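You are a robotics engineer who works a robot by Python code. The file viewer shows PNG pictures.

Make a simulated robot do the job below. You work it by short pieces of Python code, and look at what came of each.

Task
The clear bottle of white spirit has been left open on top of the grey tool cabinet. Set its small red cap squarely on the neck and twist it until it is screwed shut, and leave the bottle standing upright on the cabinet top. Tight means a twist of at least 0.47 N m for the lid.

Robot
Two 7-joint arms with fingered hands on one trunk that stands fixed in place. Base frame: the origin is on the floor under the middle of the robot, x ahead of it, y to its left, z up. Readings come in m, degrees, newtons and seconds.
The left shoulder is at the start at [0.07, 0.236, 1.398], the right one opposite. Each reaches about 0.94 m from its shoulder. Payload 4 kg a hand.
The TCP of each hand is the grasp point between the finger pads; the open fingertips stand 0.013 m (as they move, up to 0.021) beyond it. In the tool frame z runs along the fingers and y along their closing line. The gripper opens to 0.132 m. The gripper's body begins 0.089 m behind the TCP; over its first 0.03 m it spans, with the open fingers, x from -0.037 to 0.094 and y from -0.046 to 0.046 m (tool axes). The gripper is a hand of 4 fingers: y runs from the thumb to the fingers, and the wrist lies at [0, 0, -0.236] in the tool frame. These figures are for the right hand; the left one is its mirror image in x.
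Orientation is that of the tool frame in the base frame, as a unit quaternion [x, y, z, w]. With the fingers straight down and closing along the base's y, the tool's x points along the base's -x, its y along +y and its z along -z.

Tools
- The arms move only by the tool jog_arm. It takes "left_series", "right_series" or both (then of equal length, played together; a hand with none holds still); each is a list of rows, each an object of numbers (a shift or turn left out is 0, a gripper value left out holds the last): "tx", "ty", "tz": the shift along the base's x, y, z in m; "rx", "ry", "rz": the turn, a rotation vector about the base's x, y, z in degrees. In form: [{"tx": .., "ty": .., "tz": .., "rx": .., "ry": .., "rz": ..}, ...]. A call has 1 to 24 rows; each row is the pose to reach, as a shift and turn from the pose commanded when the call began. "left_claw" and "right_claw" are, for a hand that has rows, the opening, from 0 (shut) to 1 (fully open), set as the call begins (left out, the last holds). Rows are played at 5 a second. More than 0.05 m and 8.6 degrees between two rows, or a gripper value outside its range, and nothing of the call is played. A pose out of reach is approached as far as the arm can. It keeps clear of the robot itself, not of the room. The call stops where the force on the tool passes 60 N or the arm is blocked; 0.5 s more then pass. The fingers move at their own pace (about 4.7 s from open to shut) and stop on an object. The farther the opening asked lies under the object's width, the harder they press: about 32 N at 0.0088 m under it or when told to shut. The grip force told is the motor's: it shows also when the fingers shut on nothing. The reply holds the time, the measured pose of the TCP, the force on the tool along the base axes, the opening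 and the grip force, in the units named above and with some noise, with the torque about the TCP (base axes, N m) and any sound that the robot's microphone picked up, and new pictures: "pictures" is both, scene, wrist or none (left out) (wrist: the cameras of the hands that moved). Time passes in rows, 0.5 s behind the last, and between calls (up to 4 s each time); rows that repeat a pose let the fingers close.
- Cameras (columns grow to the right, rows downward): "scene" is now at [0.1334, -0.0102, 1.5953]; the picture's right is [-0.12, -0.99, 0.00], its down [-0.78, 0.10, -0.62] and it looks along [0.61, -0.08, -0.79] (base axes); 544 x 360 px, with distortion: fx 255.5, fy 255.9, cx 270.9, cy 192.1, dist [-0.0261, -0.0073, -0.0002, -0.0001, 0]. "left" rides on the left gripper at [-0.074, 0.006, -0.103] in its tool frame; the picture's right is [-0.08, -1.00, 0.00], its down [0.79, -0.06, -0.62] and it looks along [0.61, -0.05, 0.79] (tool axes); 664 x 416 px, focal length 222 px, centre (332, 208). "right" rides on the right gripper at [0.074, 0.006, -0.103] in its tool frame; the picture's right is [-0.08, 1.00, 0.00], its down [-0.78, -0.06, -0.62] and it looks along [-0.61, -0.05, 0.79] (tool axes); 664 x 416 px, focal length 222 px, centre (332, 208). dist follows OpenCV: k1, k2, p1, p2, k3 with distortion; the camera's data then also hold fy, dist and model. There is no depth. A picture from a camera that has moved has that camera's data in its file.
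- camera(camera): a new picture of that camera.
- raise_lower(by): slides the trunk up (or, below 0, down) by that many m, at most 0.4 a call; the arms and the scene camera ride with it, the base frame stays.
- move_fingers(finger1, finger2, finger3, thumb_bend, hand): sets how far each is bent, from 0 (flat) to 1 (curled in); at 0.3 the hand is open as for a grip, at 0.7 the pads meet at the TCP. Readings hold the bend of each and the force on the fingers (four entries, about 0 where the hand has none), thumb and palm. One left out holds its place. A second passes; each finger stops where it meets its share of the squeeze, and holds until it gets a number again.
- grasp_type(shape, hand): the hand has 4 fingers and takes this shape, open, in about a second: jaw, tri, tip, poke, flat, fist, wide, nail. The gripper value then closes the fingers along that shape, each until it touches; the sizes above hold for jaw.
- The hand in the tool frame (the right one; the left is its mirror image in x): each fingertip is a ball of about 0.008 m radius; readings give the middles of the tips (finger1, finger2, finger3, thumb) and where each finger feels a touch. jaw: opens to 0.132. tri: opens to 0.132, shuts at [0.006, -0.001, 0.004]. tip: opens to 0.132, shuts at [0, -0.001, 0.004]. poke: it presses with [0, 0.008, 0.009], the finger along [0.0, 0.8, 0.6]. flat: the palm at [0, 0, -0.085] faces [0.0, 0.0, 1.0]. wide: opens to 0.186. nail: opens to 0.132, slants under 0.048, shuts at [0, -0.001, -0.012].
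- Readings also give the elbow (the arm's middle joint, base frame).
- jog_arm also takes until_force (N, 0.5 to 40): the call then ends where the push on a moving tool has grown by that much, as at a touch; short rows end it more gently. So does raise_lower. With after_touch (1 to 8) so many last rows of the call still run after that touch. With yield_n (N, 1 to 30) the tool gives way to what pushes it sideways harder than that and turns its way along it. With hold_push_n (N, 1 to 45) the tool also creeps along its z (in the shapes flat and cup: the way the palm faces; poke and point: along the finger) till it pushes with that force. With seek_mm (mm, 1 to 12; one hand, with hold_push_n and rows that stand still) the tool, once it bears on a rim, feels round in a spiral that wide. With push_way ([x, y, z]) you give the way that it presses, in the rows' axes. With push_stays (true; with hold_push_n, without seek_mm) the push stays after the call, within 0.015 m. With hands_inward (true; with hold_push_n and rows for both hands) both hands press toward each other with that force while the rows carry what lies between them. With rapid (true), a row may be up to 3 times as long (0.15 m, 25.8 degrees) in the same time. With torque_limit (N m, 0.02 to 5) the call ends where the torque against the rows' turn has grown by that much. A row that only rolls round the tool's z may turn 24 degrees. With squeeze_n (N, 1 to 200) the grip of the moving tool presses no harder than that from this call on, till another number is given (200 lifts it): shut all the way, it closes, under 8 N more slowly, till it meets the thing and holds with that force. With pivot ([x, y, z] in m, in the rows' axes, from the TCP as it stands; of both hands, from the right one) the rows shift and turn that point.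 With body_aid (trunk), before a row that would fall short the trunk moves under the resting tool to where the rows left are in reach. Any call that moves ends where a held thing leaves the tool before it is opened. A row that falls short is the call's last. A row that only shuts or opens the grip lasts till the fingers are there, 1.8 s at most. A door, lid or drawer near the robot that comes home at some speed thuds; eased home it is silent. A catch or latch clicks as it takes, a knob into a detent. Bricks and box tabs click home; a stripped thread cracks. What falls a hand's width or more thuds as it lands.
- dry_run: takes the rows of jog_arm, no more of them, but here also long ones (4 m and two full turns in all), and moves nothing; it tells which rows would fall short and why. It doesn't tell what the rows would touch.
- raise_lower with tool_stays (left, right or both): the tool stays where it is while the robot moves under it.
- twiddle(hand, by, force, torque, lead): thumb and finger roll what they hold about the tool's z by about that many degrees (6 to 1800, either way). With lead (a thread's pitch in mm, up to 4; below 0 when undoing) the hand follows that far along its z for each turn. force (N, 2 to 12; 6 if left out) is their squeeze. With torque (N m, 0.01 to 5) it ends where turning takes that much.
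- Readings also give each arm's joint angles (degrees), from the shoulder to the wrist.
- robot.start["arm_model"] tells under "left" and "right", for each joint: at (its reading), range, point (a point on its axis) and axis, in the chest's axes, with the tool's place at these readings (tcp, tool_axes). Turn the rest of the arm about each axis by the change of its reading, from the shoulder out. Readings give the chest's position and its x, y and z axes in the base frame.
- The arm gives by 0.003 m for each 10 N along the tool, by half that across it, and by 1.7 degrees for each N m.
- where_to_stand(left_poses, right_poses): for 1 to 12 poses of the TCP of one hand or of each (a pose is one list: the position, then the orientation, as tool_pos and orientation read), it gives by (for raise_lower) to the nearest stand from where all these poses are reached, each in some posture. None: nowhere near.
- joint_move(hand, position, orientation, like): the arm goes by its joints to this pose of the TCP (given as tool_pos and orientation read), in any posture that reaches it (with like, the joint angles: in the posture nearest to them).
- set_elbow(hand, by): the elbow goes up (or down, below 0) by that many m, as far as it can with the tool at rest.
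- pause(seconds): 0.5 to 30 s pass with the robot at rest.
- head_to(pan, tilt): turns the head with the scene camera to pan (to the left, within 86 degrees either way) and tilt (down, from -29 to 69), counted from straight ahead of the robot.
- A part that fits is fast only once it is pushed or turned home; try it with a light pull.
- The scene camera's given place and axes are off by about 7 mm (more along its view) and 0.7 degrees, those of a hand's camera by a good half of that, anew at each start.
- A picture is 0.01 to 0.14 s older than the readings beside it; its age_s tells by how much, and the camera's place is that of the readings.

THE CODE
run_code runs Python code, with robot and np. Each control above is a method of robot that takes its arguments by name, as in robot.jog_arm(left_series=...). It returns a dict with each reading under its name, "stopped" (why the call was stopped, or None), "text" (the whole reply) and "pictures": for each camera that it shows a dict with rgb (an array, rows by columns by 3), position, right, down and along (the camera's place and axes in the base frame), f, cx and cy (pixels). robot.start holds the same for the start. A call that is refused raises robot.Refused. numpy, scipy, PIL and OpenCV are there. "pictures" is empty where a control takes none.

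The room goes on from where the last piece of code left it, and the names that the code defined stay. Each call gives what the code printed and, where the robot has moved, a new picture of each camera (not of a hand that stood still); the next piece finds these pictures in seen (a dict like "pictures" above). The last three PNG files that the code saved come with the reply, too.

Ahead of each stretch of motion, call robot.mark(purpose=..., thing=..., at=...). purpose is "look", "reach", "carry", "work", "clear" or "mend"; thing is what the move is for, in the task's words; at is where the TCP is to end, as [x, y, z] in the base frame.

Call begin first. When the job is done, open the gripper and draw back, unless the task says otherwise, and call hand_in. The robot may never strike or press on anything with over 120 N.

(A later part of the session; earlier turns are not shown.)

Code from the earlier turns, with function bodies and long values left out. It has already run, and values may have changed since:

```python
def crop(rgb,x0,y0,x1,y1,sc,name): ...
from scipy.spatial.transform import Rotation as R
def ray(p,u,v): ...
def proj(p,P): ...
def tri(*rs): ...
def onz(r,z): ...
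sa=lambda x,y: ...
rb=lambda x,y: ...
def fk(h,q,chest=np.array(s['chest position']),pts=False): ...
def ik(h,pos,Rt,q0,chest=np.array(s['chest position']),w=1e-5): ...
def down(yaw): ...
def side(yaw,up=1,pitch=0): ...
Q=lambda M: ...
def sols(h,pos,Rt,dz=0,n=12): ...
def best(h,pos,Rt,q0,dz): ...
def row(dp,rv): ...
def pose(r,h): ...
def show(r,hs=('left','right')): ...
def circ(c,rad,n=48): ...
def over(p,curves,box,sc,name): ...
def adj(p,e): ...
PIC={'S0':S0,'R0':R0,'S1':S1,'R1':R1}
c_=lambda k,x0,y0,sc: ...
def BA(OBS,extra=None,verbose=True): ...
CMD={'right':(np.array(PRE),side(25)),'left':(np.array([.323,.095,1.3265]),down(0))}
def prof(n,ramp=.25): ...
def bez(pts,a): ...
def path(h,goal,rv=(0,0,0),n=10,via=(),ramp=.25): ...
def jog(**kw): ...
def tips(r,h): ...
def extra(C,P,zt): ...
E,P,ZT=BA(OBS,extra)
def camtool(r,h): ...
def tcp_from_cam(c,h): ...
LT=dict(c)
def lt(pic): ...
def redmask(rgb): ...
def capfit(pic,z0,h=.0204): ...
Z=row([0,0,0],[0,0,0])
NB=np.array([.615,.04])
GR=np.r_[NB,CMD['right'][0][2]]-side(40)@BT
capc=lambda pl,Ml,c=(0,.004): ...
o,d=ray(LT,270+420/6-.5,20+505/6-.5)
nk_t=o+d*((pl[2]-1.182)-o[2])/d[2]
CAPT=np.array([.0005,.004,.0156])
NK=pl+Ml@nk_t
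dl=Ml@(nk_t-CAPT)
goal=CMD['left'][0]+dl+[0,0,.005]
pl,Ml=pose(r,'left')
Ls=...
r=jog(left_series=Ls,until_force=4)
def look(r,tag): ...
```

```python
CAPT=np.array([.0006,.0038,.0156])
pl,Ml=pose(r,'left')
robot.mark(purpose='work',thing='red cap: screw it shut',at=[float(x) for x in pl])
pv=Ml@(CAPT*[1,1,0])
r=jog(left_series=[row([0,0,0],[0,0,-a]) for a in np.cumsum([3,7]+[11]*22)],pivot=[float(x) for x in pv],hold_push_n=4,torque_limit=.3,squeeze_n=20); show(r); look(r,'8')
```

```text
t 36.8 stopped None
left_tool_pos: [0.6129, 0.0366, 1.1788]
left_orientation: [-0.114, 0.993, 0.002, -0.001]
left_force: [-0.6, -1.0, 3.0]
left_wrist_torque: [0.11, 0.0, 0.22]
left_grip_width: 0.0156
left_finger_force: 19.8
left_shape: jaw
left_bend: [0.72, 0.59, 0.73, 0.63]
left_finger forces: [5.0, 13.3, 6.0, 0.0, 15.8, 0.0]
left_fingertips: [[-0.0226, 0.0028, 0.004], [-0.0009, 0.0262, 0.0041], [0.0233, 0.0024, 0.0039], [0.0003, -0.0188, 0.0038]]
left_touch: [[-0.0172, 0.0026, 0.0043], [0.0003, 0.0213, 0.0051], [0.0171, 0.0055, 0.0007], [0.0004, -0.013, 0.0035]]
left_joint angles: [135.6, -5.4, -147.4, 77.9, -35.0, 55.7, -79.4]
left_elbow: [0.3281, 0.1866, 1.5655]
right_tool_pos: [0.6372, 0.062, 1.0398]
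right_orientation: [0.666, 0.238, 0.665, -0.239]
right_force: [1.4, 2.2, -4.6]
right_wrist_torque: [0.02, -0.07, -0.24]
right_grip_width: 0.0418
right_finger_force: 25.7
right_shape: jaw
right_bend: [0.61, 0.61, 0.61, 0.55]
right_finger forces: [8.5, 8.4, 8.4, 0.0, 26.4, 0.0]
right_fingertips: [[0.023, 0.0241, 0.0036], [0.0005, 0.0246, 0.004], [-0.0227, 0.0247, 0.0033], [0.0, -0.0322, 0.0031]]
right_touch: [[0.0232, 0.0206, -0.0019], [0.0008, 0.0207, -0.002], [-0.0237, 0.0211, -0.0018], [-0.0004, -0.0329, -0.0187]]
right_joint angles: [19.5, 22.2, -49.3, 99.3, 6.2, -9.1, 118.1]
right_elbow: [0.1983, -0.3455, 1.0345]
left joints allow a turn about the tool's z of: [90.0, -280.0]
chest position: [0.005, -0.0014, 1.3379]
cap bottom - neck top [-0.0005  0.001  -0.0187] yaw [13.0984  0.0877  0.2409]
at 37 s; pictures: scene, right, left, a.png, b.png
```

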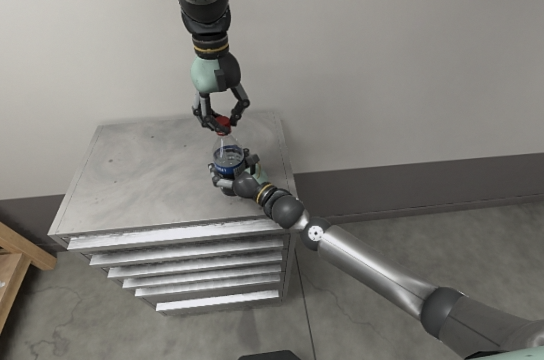

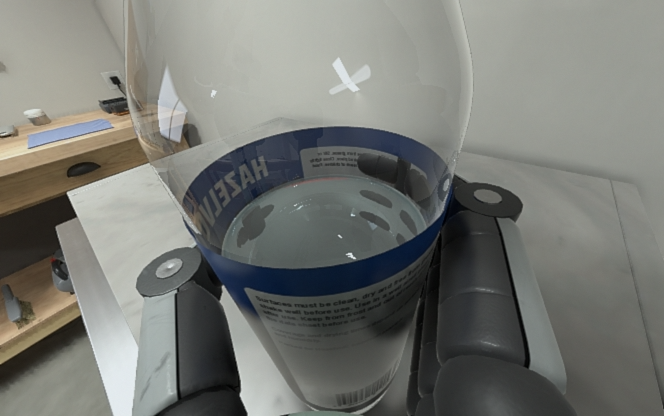

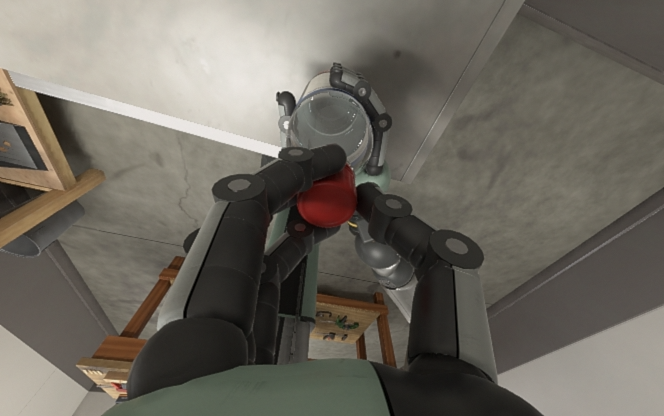

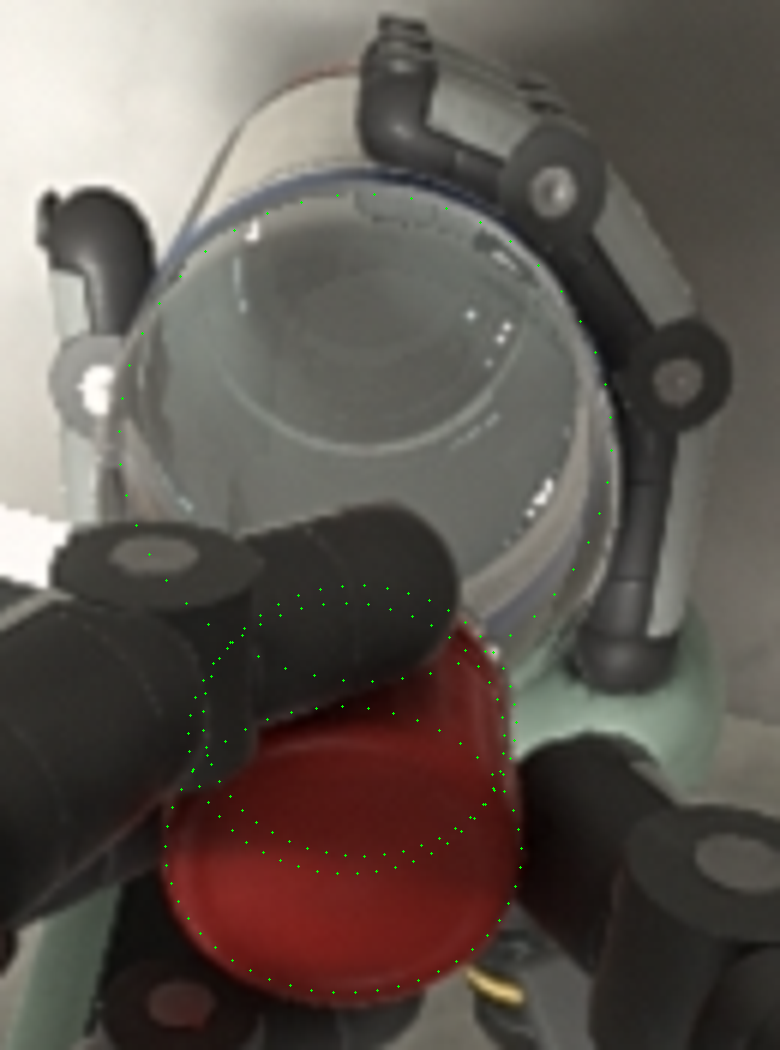

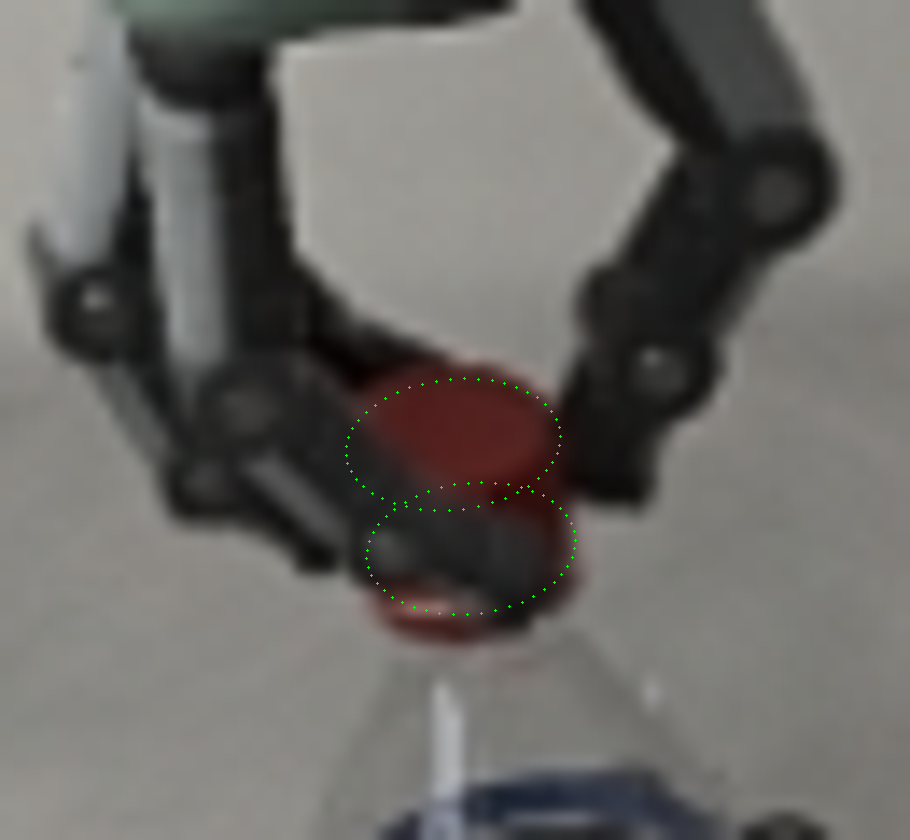

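```python
r8=r; PIC['R8']=seen['right']
pl,Ml=pose(r,'left'); pv=Ml@(CAPT*[1,1,0])
r=jog(left_series=[row([0,0,0],[0,0,-2.5*(i+1)]) for i in range(24)],pivot=[float(x) for x in pv],hold_push_n=4,torque_limit=.38,squeeze_n=32); show(r); look(r,'9')
```

```text
t 41.1 stopped stopped in row 13 (left hand): the torque grew by the amount asked; the commanded pose is now the measured one
left_tool_pos: [0.61, 0.037, 1.1792]
left_orientation: [0.135, 0.991, 0.001, -0.007]
left_force: [-1.5, -1.9, 0.8]
left_wrist_torque: [0.04, 0.04, 0.4]
left_grip_width: 0.015
left_finger_force: 31.7
left_shape: jaw
left_bend: [0.72, 0.59, 0.73, 0.63]
left_finger forces: [4.8, 20.5, 6.3, 0.1, 26.9, 0.0]
left_fingertips: [[-0.0225, 0.0022, 0.0032], [0.0005, 0.0255, 0.0041], [0.0231, 0.0005, 0.0041], [0.0005, -0.0194, 0.0017]]
left_touch: [[-0.0167, 0.0051, 0.0016], [0.0005, 0.0211, 0.004], [0.0174, 0.0055, -0.0003], [0.0009, -0.0115, 0.003]]
left_joint angles: [135.7, -5.4, -147.2, 77.9, -35.2, 56.3, -107.9]
left_elbow: [0.3276, 0.1862, 1.5667]
right_tool_pos: [0.6389, 0.0612, 1.0411]
right_orientation: [0.669, 0.232, 0.668, -0.229]
right_force: [1.1, 2.1, -3.6]
right_wrist_torque: [-0.02, -0.12, -0.45]
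right_grip_width: 0.0364
right_finger_force: 25.1
right_shape: jaw
right_bend: [0.64, 0.65, 0.65, 0.58]
right_finger forces: [7.8, 9.3, 9.7, 0.0, 29.2, 0.0]
right_fingertips: [[0.0233, 0.0197, 0.0019], [0.0003, 0.0186, 0.0024], [-0.0229, 0.0164, 0.0021], [-0.0005, -0.0275, 0.002]]
right_touch: [[0.0228, 0.037, -0.0315], [0.0001, 0.0362, -0.0314], [-0.0229, 0.0359, -0.0339], [-0.0004, -0.0348, -0.0274]]
right_joint angles: [19.1, 21.4, -49.4, 99.6, 7.7, -10.3, 116.7]
right_elbow: [0.1973, -0.3395, 1.0278]
left joints allow a turn about the tool's z of: [60.0, -310.0]
chest position: [0.0055, -0.001, 1.3377]
stopped in row 13 (left hand): the torque grew by the amount asked; the commanded pose is now the measured one
cap bottom - neck top [-0.0017  0.0017 -0.0183] yaw [-15.5148   0.8101   0.0053]
at 41 s; pictures: scene, right, left, a.png, b.png
```

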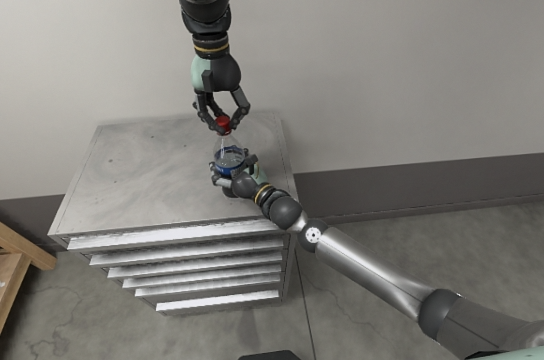

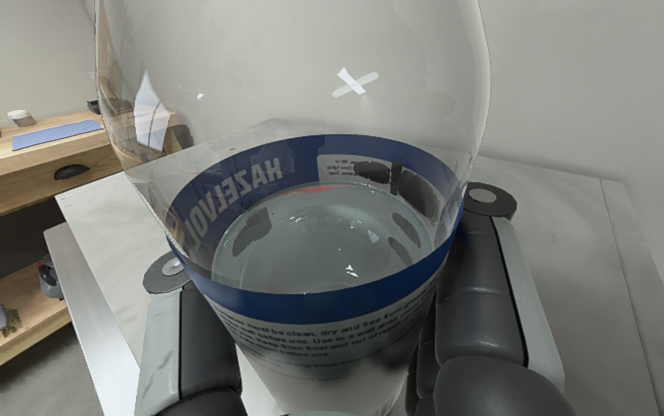

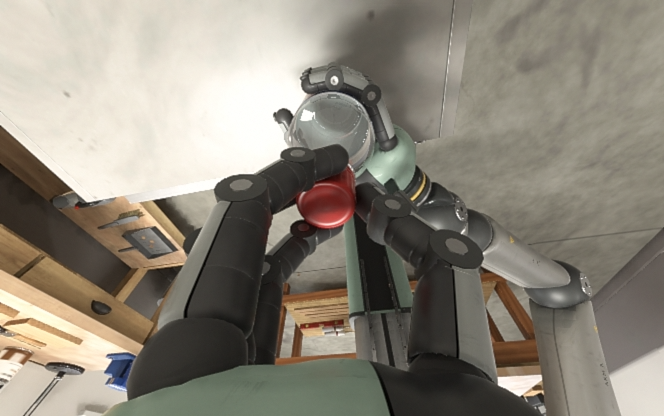

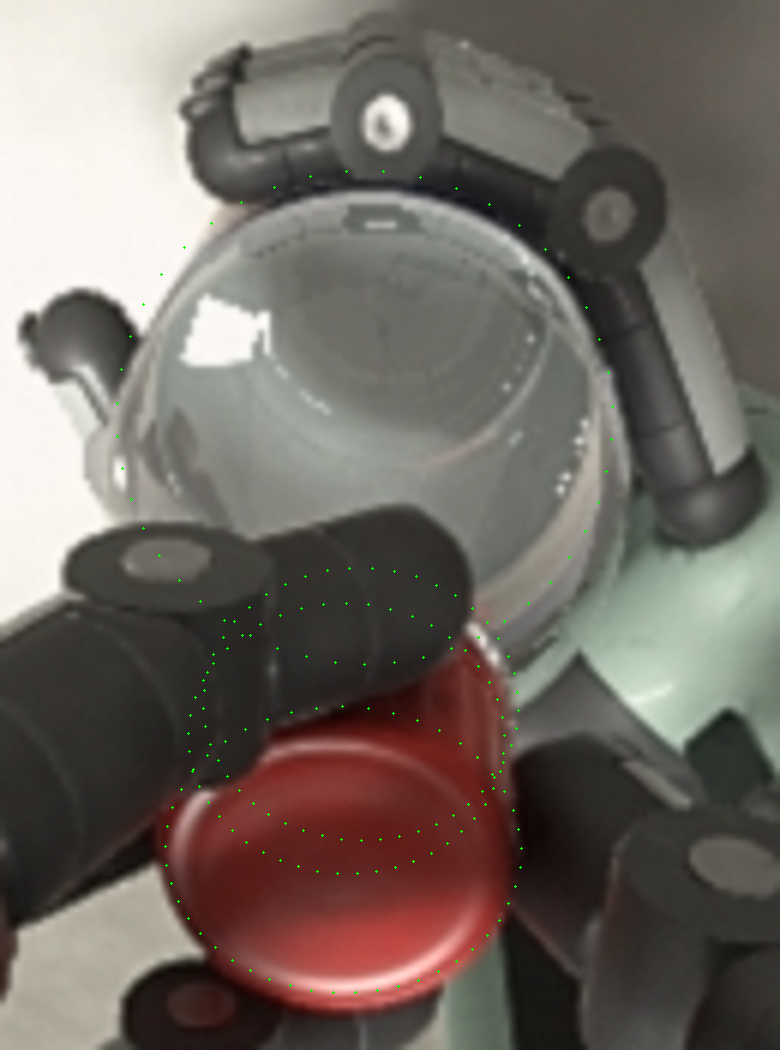

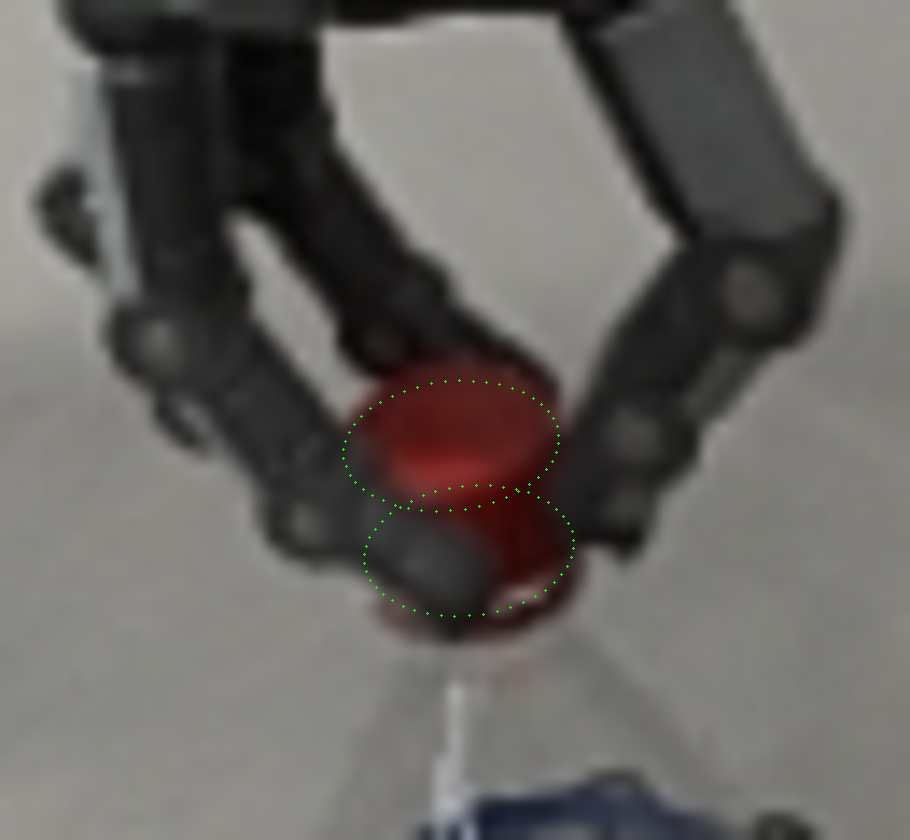

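```python
r9=r; PIC['R9']=seen['right']
c=robot.camera(camera='right'); print(c['text'])
over(adj(PIC['S9'],E[0]),[circ(NK-[0,0,.023],.017),circ(NK-[0,0,.102],.038),circ(np.r_[NK[:2],ZT],.038)],(185,105,275,205),11,'a.png')
over(adj(PIC['R9'],E[1]),[circ(NK-[0,0,.102],.038,90),circ(np.r_[NK[:2],ZT],.038,90)],(80,0,520,416),3,'b.png')
over(adj(PIC['S8'],E[0]),[circ(NK-[0,0,.023],.017),circ(NK-[0,0,.102],.038),circ(np.r_[NK[:2],ZT],.038)],(185,105,275,205),11,'c.png')
```

```text
taken
at 41 s; pictures: a.png, b.png, c.png
```

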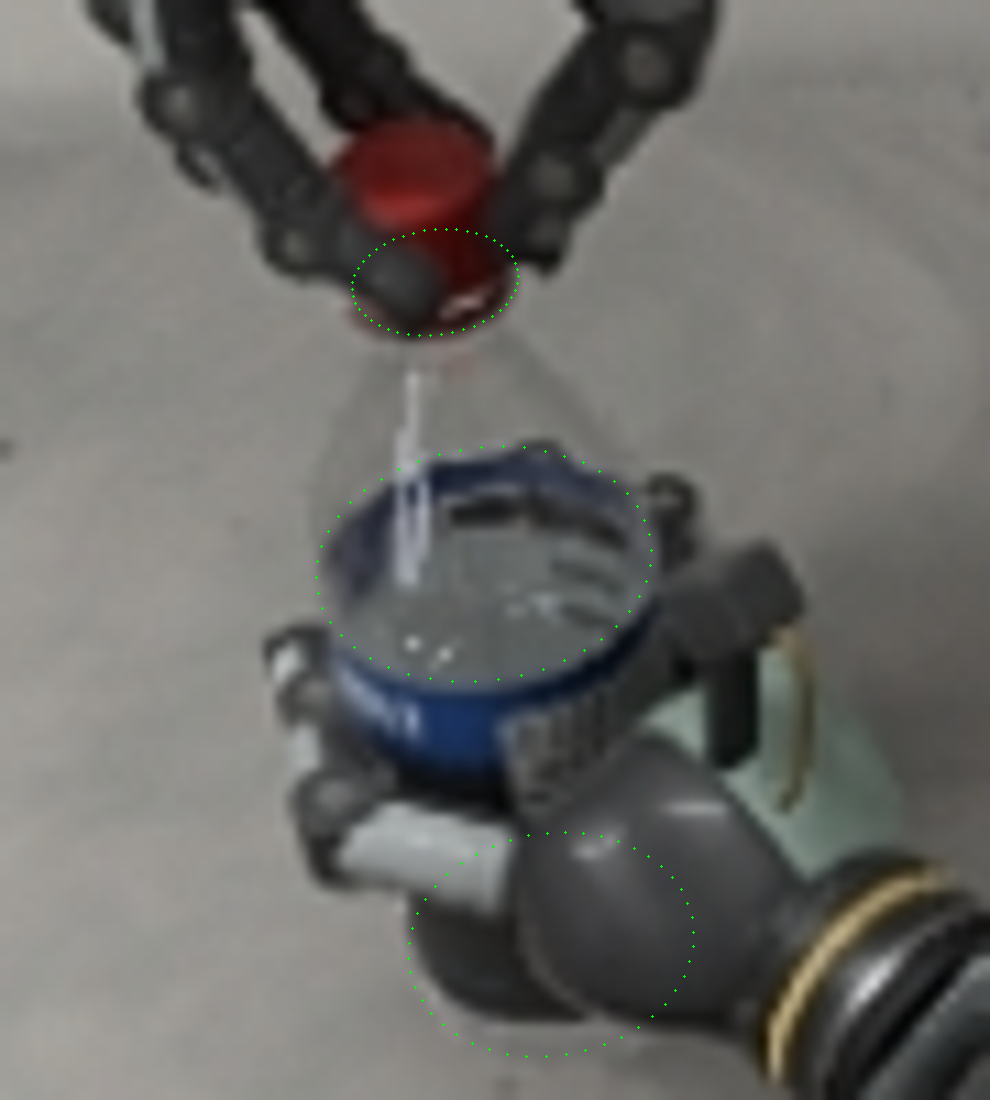

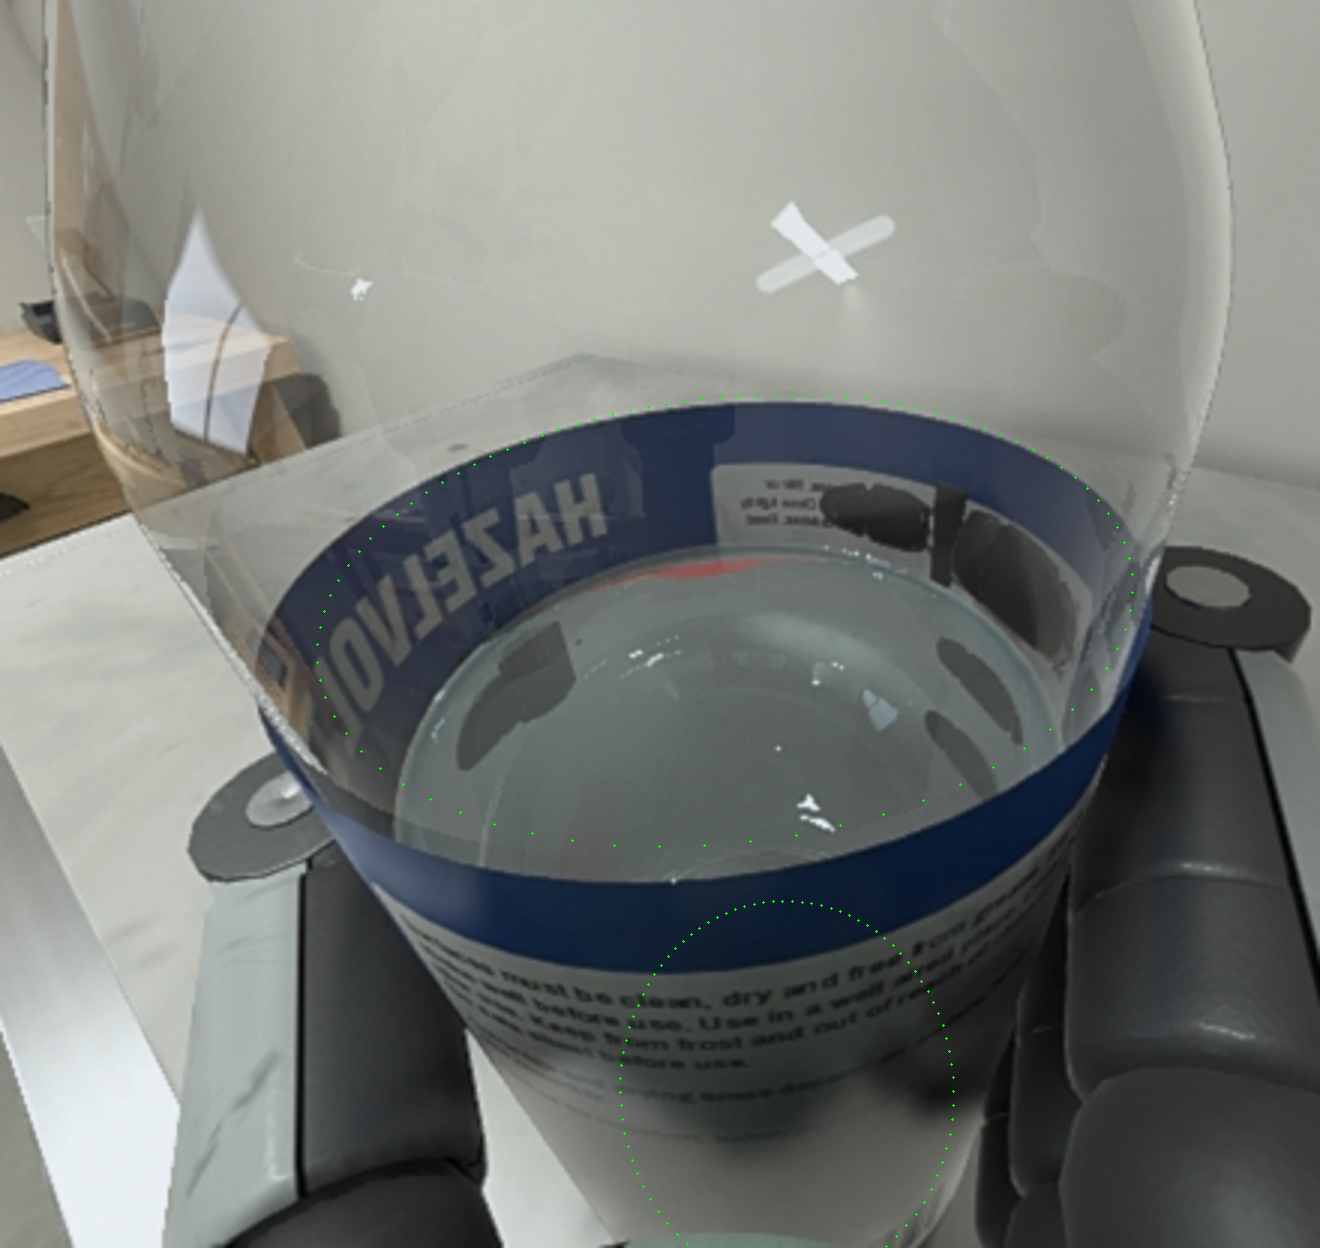

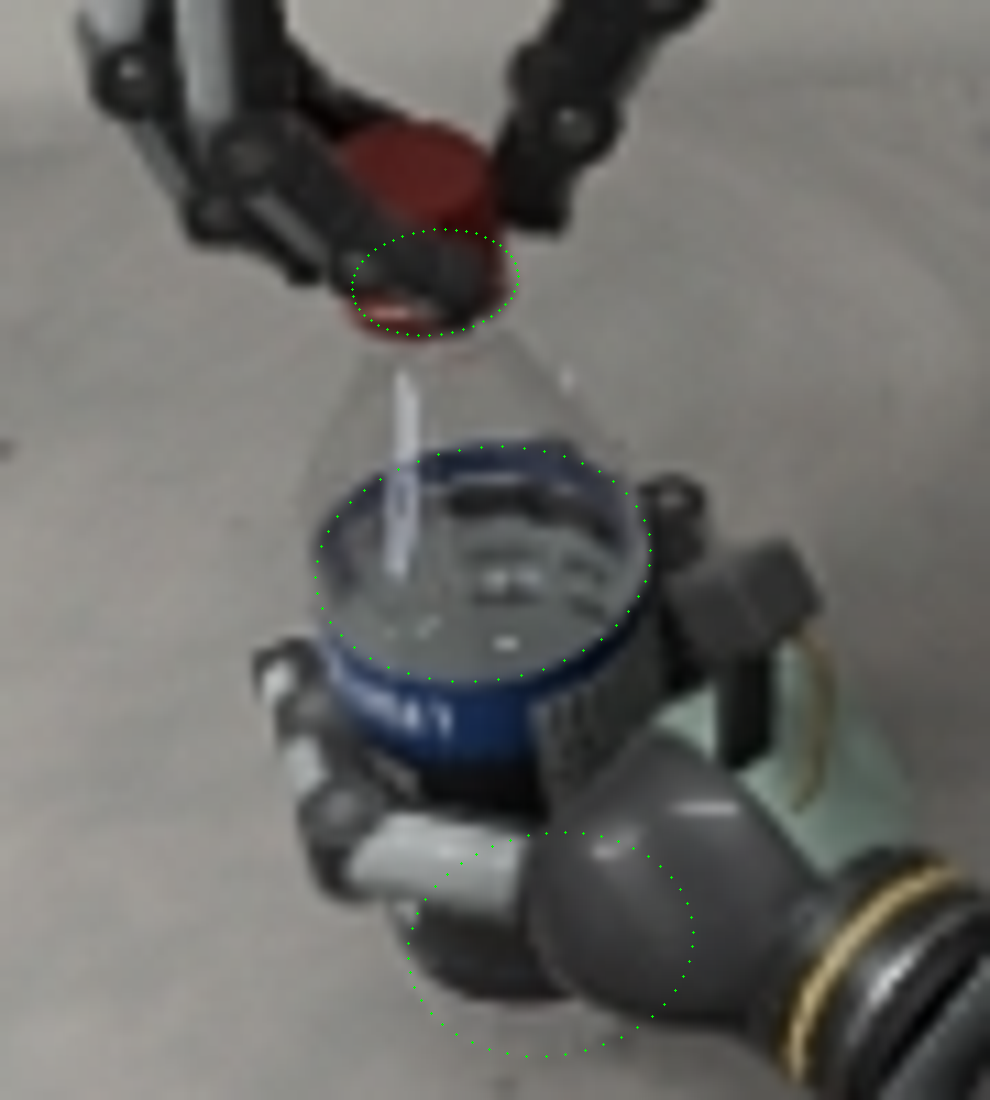

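```python
robot.mark(purpose='work',thing='red cap: tighten, with the bottle held firmly',at=[float(x) for x in CMD['left'][0]])
r=jog(right_series=[Z],right_claw=0,squeeze_n=38)
print(r['left_wrist_torque'],r['right_wrist_torque'],r['right_finger_force'],r['left_force'],r['right_force'])
t0=(r['left_wrist_torque'][2]-r['right_wrist_torque'][2])/2
pl,Ml=pose(r,'left'); pv=Ml@np.array([.001,.0045,0])
r=jog(left_series=[row([0,0,0],[0,0,-1.0*(i+1)]) for i in range(18)],pivot=[float(x) for x in pv],torque_limit=float(.66-t0),squeeze_n=36); show(r); look(r,'10')
```

```text
[0.0, 0.04, 0.47] [-0.11, -0.11, -0.52] 31.5 [-1.6, -1.4, 0.4] [1.4, 0.9, -5.1]
t 43.3 stopped stopped in row 4 (left hand): the torque grew by the amount asked; the commanded pose is now the measured one
left_tool_pos: [0.6098, 0.0372, 1.1794]
left_orientation: [0.152, 0.988, 0.001, -0.006]
left_force: [-1.1, -0.6, 0.4]
left_wrist_torque: [0.0, 0.01, 0.43]
left_grip_width: 0.0151
left_finger_force: 31.8
left_shape: jaw
left_bend: [0.72, 0.59, 0.73, 0.64]
left_finger forces: [4.7, 20.4, 6.4, 0.1, 25.9, 0.1]
left_fingertips: [[-0.0225, 0.0022, 0.0032], [0.0003, 0.0273, 0.0046], [0.0231, 0.0005, 0.0041], [0.0002, -0.0178, 0.0027]]
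left_touch: [[-0.0175, 0.0061, 0.002], [0.0001, 0.0224, 0.0034], [0.0171, 0.0048, 0.0002], [-0.0002, -0.0123, 0.0029]]
left_joint angles: [134.4, -4.2, -144.1, 77.2, -40.9, 55.0, -113.5]
left_elbow: [0.3371, 0.1892, 1.5588]
right_tool_pos: [0.6401, 0.0613, 1.0407]
right_orientation: [0.671, 0.226, 0.671, -0.221]
right_force: [0.2, 1.3, -5.4]
right_wrist_torque: [-0.01, -0.14, -0.5]
right_grip_width: 0.0365
right_finger_force: 32.5
right_shape: jaw
right_bend: [0.65, 0.66, 0.66, 0.57]
right_finger forces: [12.5, 12.8, 12.6, 0.0, 39.1, 0.0]
right_fingertips: [[0.0233, 0.0197, 0.0019], [0.0001, 0.0173, 0.0023], [-0.0229, 0.0164, 0.0021], [0.0006, -0.0272, 0.0017]]
right_touch: [[0.0218, 0.0371, -0.031], [-0.0004, 0.0367, -0.0327], [-0.0232, 0.036, -0.0529], [-0.0007, -0.0329, -0.0267]]
right_joint angles: [18.7, 20.8, -49.5, 99.6, 9.0, -11.0, 115.6]
right_elbow: [0.1927, -0.3343, 1.0319]
left joints allow a turn about the tool's z of: [60.0, -310.0]
chest position: [0.0056, -0.0008, 1.3382]
stopped in row 4 (left hand): the torque grew by the amount asked; the commanded pose is now the measured one
cap bottom - neck top [-0.0017  0.0019 -0.0181] yaw [-17.4923   0.6972   0.0087]
at 43 s; pictures: scene, right, a.png, b.png
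```

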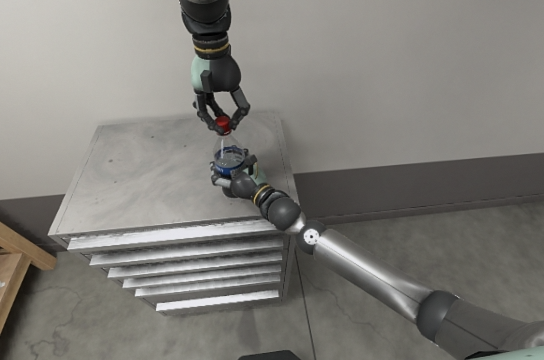

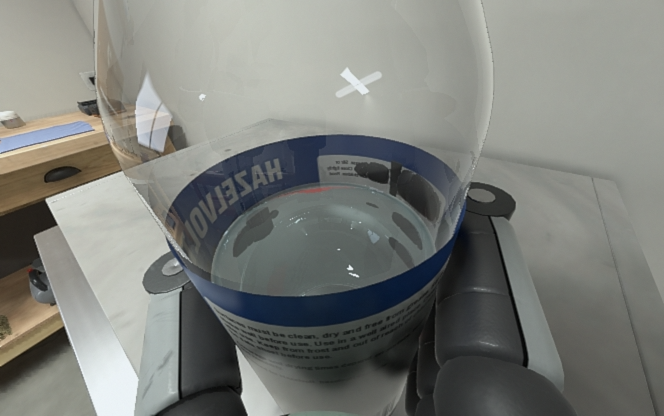

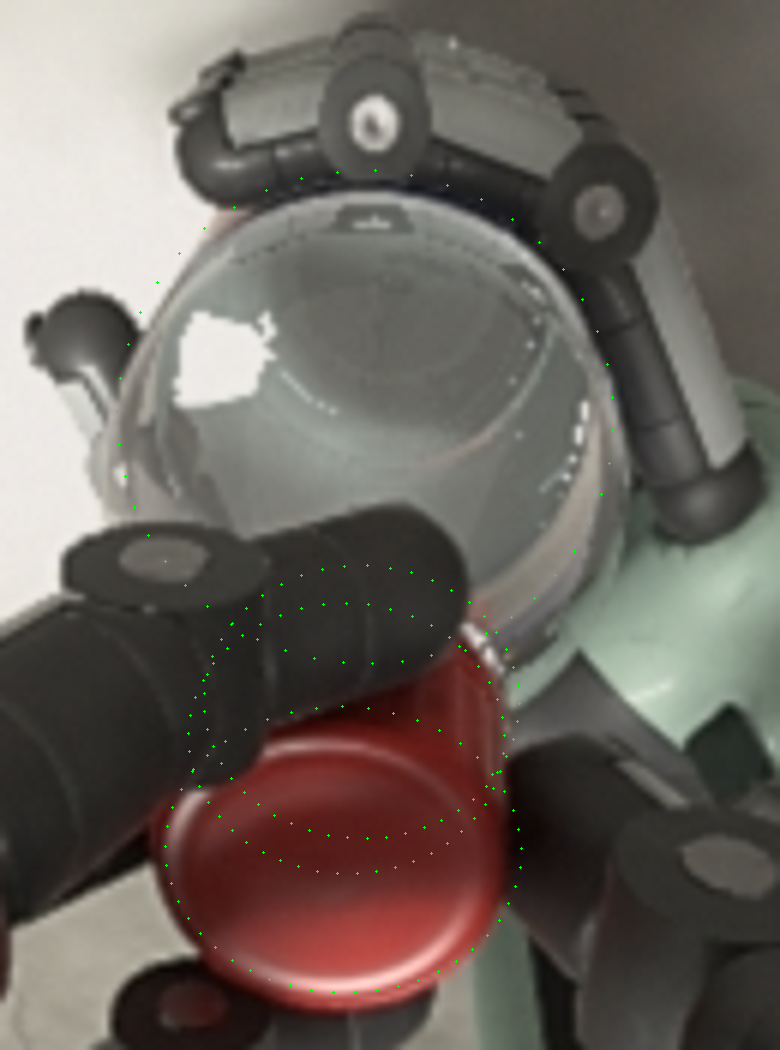

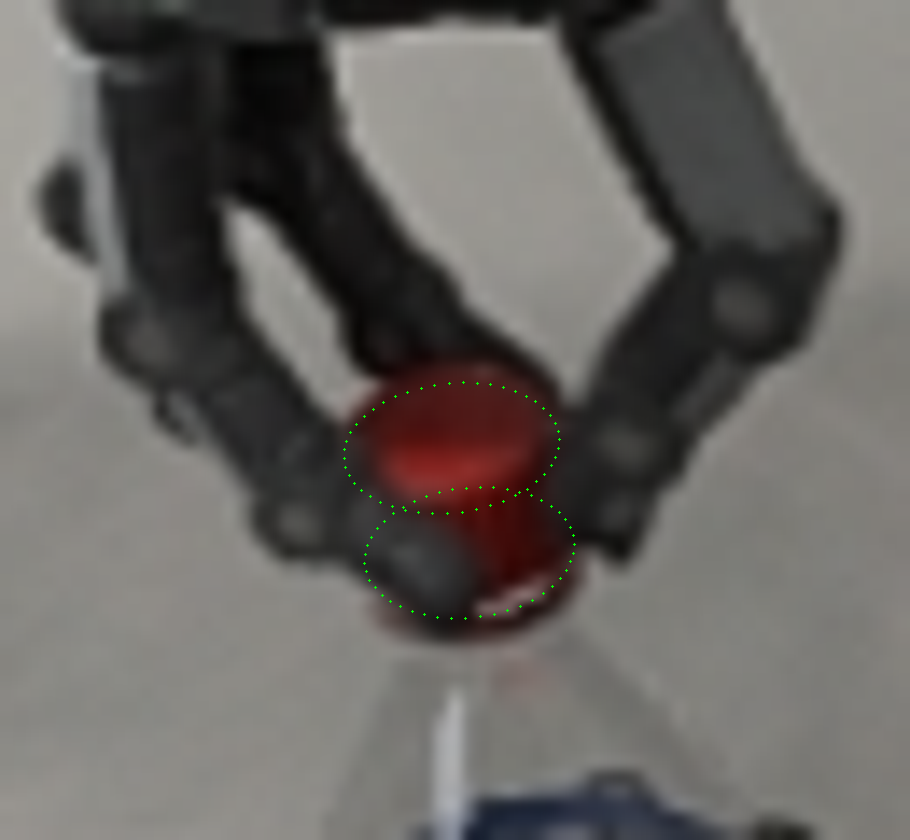

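```python
pl,Ml=pose(r,'left'); pv=Ml@np.array([.001,.005,0])
r=jog(left_series=[row([0,0,0],[0,0,-a]) for a in (.8,1.6,2.3,2.3)],pivot=[float(x) for x in pv],torque_limit=.36); show(r)
```

```text
t 44.4 stopped None
left_tool_pos: [0.6097, 0.0373, 1.1797]
left_orientation: [0.171, 0.985, 0.0, -0.006]
left_force: [-1.4, -1.2, -0.3]
left_wrist_torque: [0.0, 0.03, 0.68]
left_grip_width: 0.015
left_finger_force: 31.5
left_shape: jaw
left_bend: [0.72, 0.59, 0.73, 0.64]
left_finger forces: [4.4, 21.0, 6.8, 0.0, 26.5, 0.0]
left_fingertips: [[-0.0225, 0.0022, 0.0032], [0.0003, 0.0273, 0.0046], [0.0231, 0.0005, 0.0041], [0.0002, -0.0178, 0.0027]]
left_touch: [[-0.0169, 0.006, 0.0008], [-0.0003, 0.0217, 0.0042], [0.0177, 0.0049, -0.0003], [0.0007, -0.0112, 0.0038]]
left_joint angles: [133.4, -3.5, -142.2, 76.4, -44.7, 54.3, -118.1]
left_elbow: [0.3383, 0.1917, 1.5565]
right_tool_pos: [0.6403, 0.0608, 1.041]
right_orientation: [0.672, 0.224, 0.671, -0.217]
right_force: [1.2, 0.4, -4.9]
right_wrist_torque: [-0.06, -0.08, -0.62]
right_grip_width: 0.0365
right_finger_force: 31.6
right_shape: jaw
right_bend: [0.65, 0.66, 0.66, 0.57]
right_finger forces: [12.4, 12.7, 12.5, 0.0, 40.1, 0.0]
right_fingertips: [[0.0233, 0.0197, 0.0019], [0.0001, 0.0173, 0.0023], [-0.0229, 0.0164, 0.0021], [0.0006, -0.0272, 0.0017]]
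right_touch: [[0.0224, 0.0377, -0.0309], [0.0004, 0.0375, -0.0321], [-0.023, 0.0365, -0.0529], [0.0001, -0.0335, -0.0263]]
right_joint angles: [18.6, 20.7, -49.6, 99.6, 9.3, -11.2, 115.3]
right_elbow: [0.1927, -0.3343, 1.0319]
left joints allow a turn about the tool's z of: [50.0, -310.0]
chest position: [0.005, 0.0005, 1.3384]
at 44 s; pictures: scene
```

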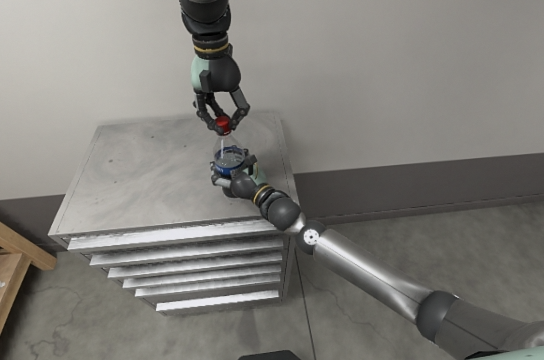

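```python
LE=np.array([.53,.20,1.28])
robot.mark(purpose='clear',thing='red cap',at=[float(x) for x in LE])
r=jog(left_series=[Z],left_claw=.45)
print(r['left_fingertips'],r['left_finger forces'],r['left_wrist_torque'],r['stopped'])
if max(r['left_finger forces'])<.6 and r['left_grip_width']>.04:
    p0=CMD['left'][0]
    r=jog(left_series=path('left',LE,n=11,via=[p0+[0,0,.06],p0+[0,0,.10]]))
show(r)
PIC['S11']=robot.camera(camera='scene')['pictures']['scene'];PIC['R11']=robot.camera(camera='right')['pictures']['right']
over(adj(PIC['S11'],E[0]),[circ(NK-[0,0,.023],.017),circ(NK-[0,0,.102],.038),circ(np.r_[NK[:2],ZT],.038)],(185,105,275,205),11,'a.png')
```

```text
[[-0.0235, 0.0386, 0.0042], [-0.0005, 0.0413, 0.0045], [0.0224, 0.0379, 0.0048], [-0.0001, -0.0403, 0.004]] [0.0, 0.0, 0.0, 0.1, 0.0, 0.0] [0.01, 0.01, 0.01] None
t 50.4 stopped None
left_tool_pos: [0.5314, 0.1994, 1.2805]
left_orientation: [0.179, 0.984, 0.0, -0.005]
left_force: [0.7, -0.4, 0.2]
left_wrist_torque: [0.02, 0.0, 0.0]
left_grip_width: 0.0604
left_finger_force: 0.0
left_shape: jaw
left_bend: [0.52, 0.52, 0.52, 0.52]
left_finger forces: [0.0, 0.0, 0.1, 0.0, 0.0, 0.0]
left_fingertips: [[-0.0235, 0.0386, 0.0042], [0.0, 0.038, 0.0049], [0.0224, 0.0379, 0.0048], [-0.0001, -0.0403, 0.004]]
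left_joint angles: [149.3, 21.8, -137.2, 95.8, -68.2, 51.3, -140.3]
left_elbow: [0.2593, 0.3456, 1.6105]
right_tool_pos: [0.6408, 0.0622, 1.0413]
right_orientation: [0.67, 0.23, 0.668, -0.227]
right_force: [-0.2, -0.3, -4.9]
right_wrist_torque: [0.11, -0.16, 0.02]
right_grip_width: 0.0366
right_finger_force: 31.8
right_shape: jaw
right_bend: [0.65, 0.65, 0.65, 0.57]
right_finger forces: [13.5, 12.6, 13.1, 0.0, 37.4, 0.1]
right_fingertips: [[0.0236, 0.0175, 0.0018], [0.0007, 0.018, 0.0017], [-0.0229, 0.0164, 0.0021], [0.0003, -0.0262, 0.0009]]
right_touch: [[0.0228, 0.0368, -0.0312], [0.0, 0.0366, -0.0317], [-0.0237, 0.0358, -0.053], [0.0, -0.0339, -0.0254]]
right_joint angles: [19.0, 21.2, -49.3, 99.6, 7.9, -10.6, 116.6]
right_elbow: [0.2008, -0.3388, 1.0307]
left joints allow a turn about the tool's z of: [30.0, -310.0]
chest position: [0.0055, -0.0001, 1.3385]
at 50 s; pictures: scene, right, left, a.png
```

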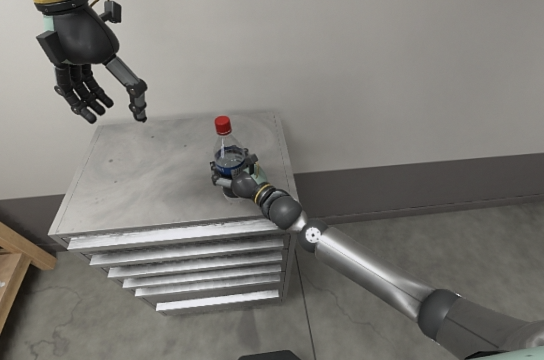

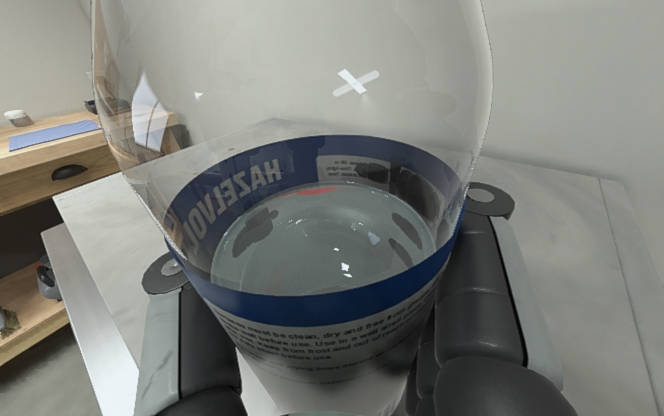

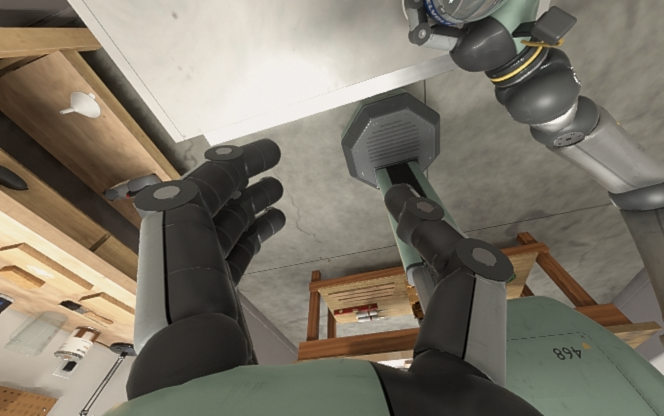

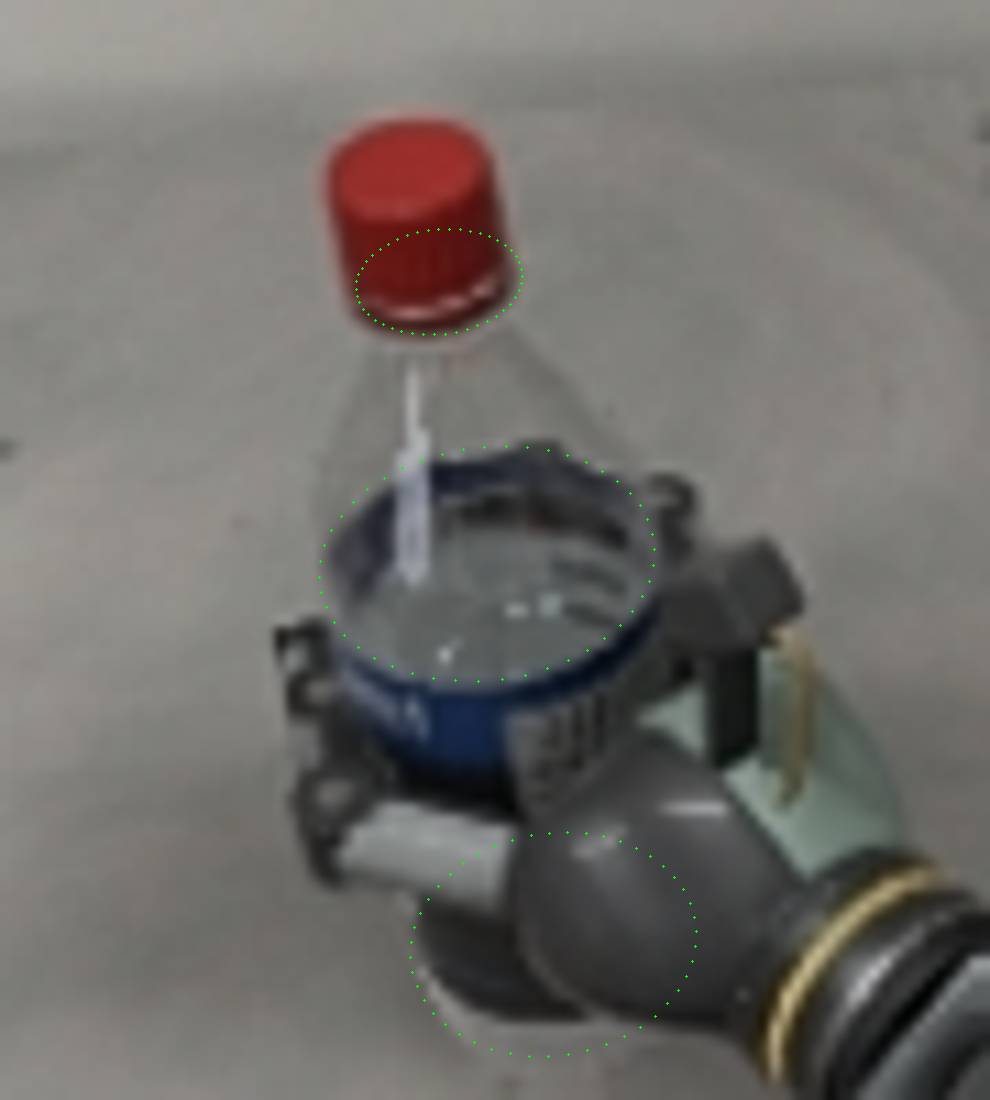

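```python
CMD['right']=pose(r,'right'); pr,Mr=CMD['right']
robot.mark(purpose='carry',thing='bottle of white spirit: stand it on the cabinet top',at=[float(x) for x in pr-[0,0,.002]])
pv=Mr@np.array([-.05,0,-.043])
r=jog(right_series=[row([0,0,-.0006*(i+1)],Mr[:,1]*1.4*min(1,(i+1)/3)) for i in range(10)],pivot=[float(x) for x in pv],until_force=7); show(r,('right',))
```

```text
t 52.4 stopped stopped in row 7 (right hand): the force on the tool changed by as much as was asked; the commanded pose now lies on the row's line, as far along as the tool got
right_tool_pos: [0.6383, 0.0623, 1.041]
right_orientation: [0.662, 0.229, 0.675, -0.23]
right_force: [-0.4, -1.3, -2.6]
right_wrist_torque: [0.06, -0.1, -0.02]
right_grip_width: 0.0366
right_finger_force: 32.0
right_shape: jaw
right_bend: [0.65, 0.65, 0.65, 0.57]
right_finger forces: [13.7, 12.9, 13.4, 0.0, 38.0, 0.0]
right_fingertips: [[0.0236, 0.0175, 0.0018], [0.0007, 0.018, 0.0017], [-0.0234, 0.0184, 0.0024], [0.0003, -0.0262, 0.0009]]
right_touch: [[0.0229, 0.0371, -0.0312], [0.0, 0.0365, -0.0322], [-0.0231, 0.036, -0.0537], [0.0002, -0.0327, -0.0249]]
right_joint angles: [18.6, 21.0, -49.3, 99.0, 8.5, -8.9, 116.1]
right_elbow: [0.1956, -0.336, 1.028]
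right joints allow a turn about the tool's z of: [80.0, -340.0]
chest position: [0.005, -0.0001, 1.3385]
stopped in row 7 (right hand): the force on the tool changed by as much as was asked; the commanded pose now lies on the row's line, as far along as the tool got
at 52 s; pictures: scene, right
```

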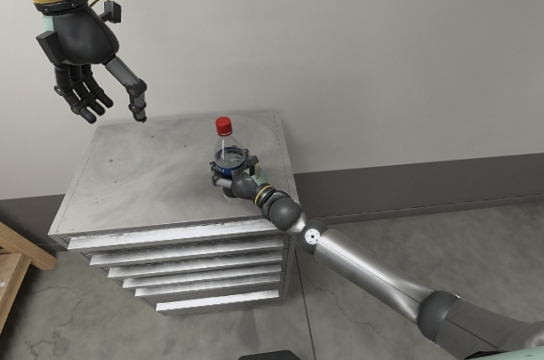

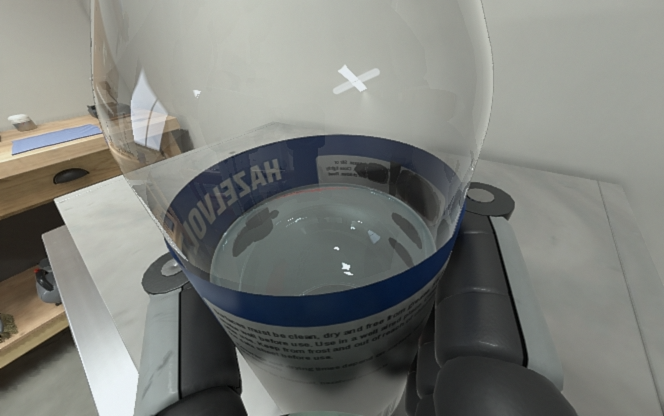

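```python
pr,Mr=CMD['right']; zh=Mr[:,2]*[1,1,0]
RE=pr-.17*zh+[0,-.01,.03]
robot.mark(purpose='clear',thing='bottle of white spirit',at=[float(x) for x in RE])
r=jog(right_series=[Z],right_claw=1); show(r,('right',))
Rs=path('right',RE,n=12,via=[pr-.09*zh,pr-.13*zh],ramp=.35)
print(robot.dry_run(right_series=Rs)['text'])
```

```text
t 54.7 stopped None
right_tool_pos: [0.6381, 0.0622, 1.0411]
right_orientation: [0.66, 0.228, 0.678, -0.229]
right_force: [0.5, 0.5, 0.2]
right_mean force: [-0.1, -0.4, -0.48]
right_wrist_torque: [0.03, -0.01, 0.03]
right_grip_width: 0.1318
right_finger_force: 0.1
right_shape: jaw
right_bend: [0.3, 0.3, 0.3, 0.31]
right_finger forces: [0.0, 0.0, 0.0, 0.0, 0.1, 0.0]
right_fingertips: [[0.0228, 0.0738, 0.0049], [0.0, 0.0738, 0.0053], [-0.0229, 0.0737, 0.0052], [0.0001, -0.0743, 0.0048]]
right_joint angles: [18.5, 21.0, -49.3, 98.8, 8.7, -8.2, 115.8]
right_elbow: [0.1956, -0.336, 1.028]
right joints allow a turn about the tool's z of: [80.0, -340.0]
chest position: [0.0043, 0.0011, 1.3381]
every row is in reach
right fingertips at the last pose, as now bent (base frame): [[0.553, -0.109, 1.094], [0.553, -0.108, 1.071], [0.554, -0.108, 1.048], [0.461, 0.009, 1.07]]
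at 55 s; pictures: scene, right
```

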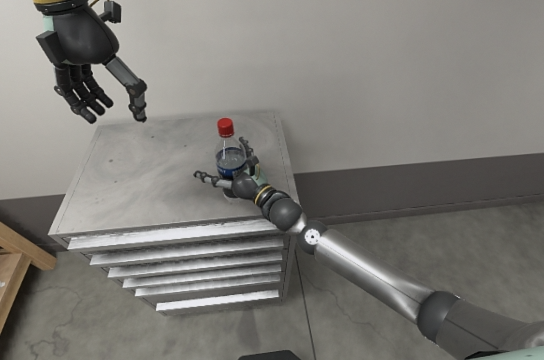

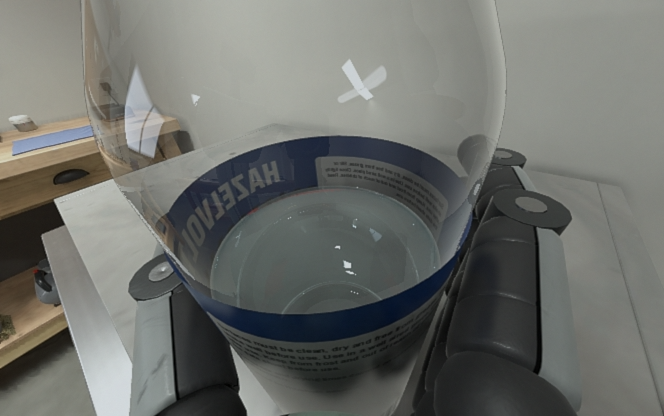

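```python
r=jog(right_series=Rs); show(r,('right',))
PIC['S12']=robot.camera(camera='scene')['pictures']['scene'];PIC['R12']=robot.camera(camera='right')['pictures']['right']
Bf=np.array([.604,.033,0])
cs=[circ(Bf+[0,0,z],rad) for z,rad in((ZT,.038),(1.08,.038),(1.159,.017),(1.184,.0167))]
over(adj(PIC['S12'],E[0]),cs,(185,105,275,205),11,'a.png'); over(adj(PIC['R12'],E[1]),cs,(200,0,440,260),4,'b.png')
```

```text
t 57.4 stopped None
right_tool_pos: [0.5052, -0.0526, 1.0715]
right_orientation: [0.661, 0.228, 0.677, -0.229]
right_force: [-0.3, 1.1, -0.7]
right_wrist_torque: [0.0, 0.03, 0.0]
right_grip_width: 0.1317
right_finger_force: 0.0
right_shape: jaw
right_bend: [0.3, 0.3, 0.3, 0.3]
right_finger forces: [0.1, 0.0, 0.0, 0.1, 0.0, 0.0]
right_fingertips: [[0.0228, 0.0738, 0.0049], [0.0, 0.0738, 0.0053], [-0.0229, 0.0737, 0.0052], [-0.0001, -0.0764, 0.0028]]
right_joint angles: [-2.3, 45.6, -43.5, 127.6, 15.4, -7.7, 117.5]
right_elbow: [0.0801, -0.4667, 1.0798]
right joints allow a turn about the tool's z of: [60.0, -290.0]
chest position: [0.0026, -0.0015, 1.3388]
at 57 s; pictures: scene, right, a.png, b.png
```

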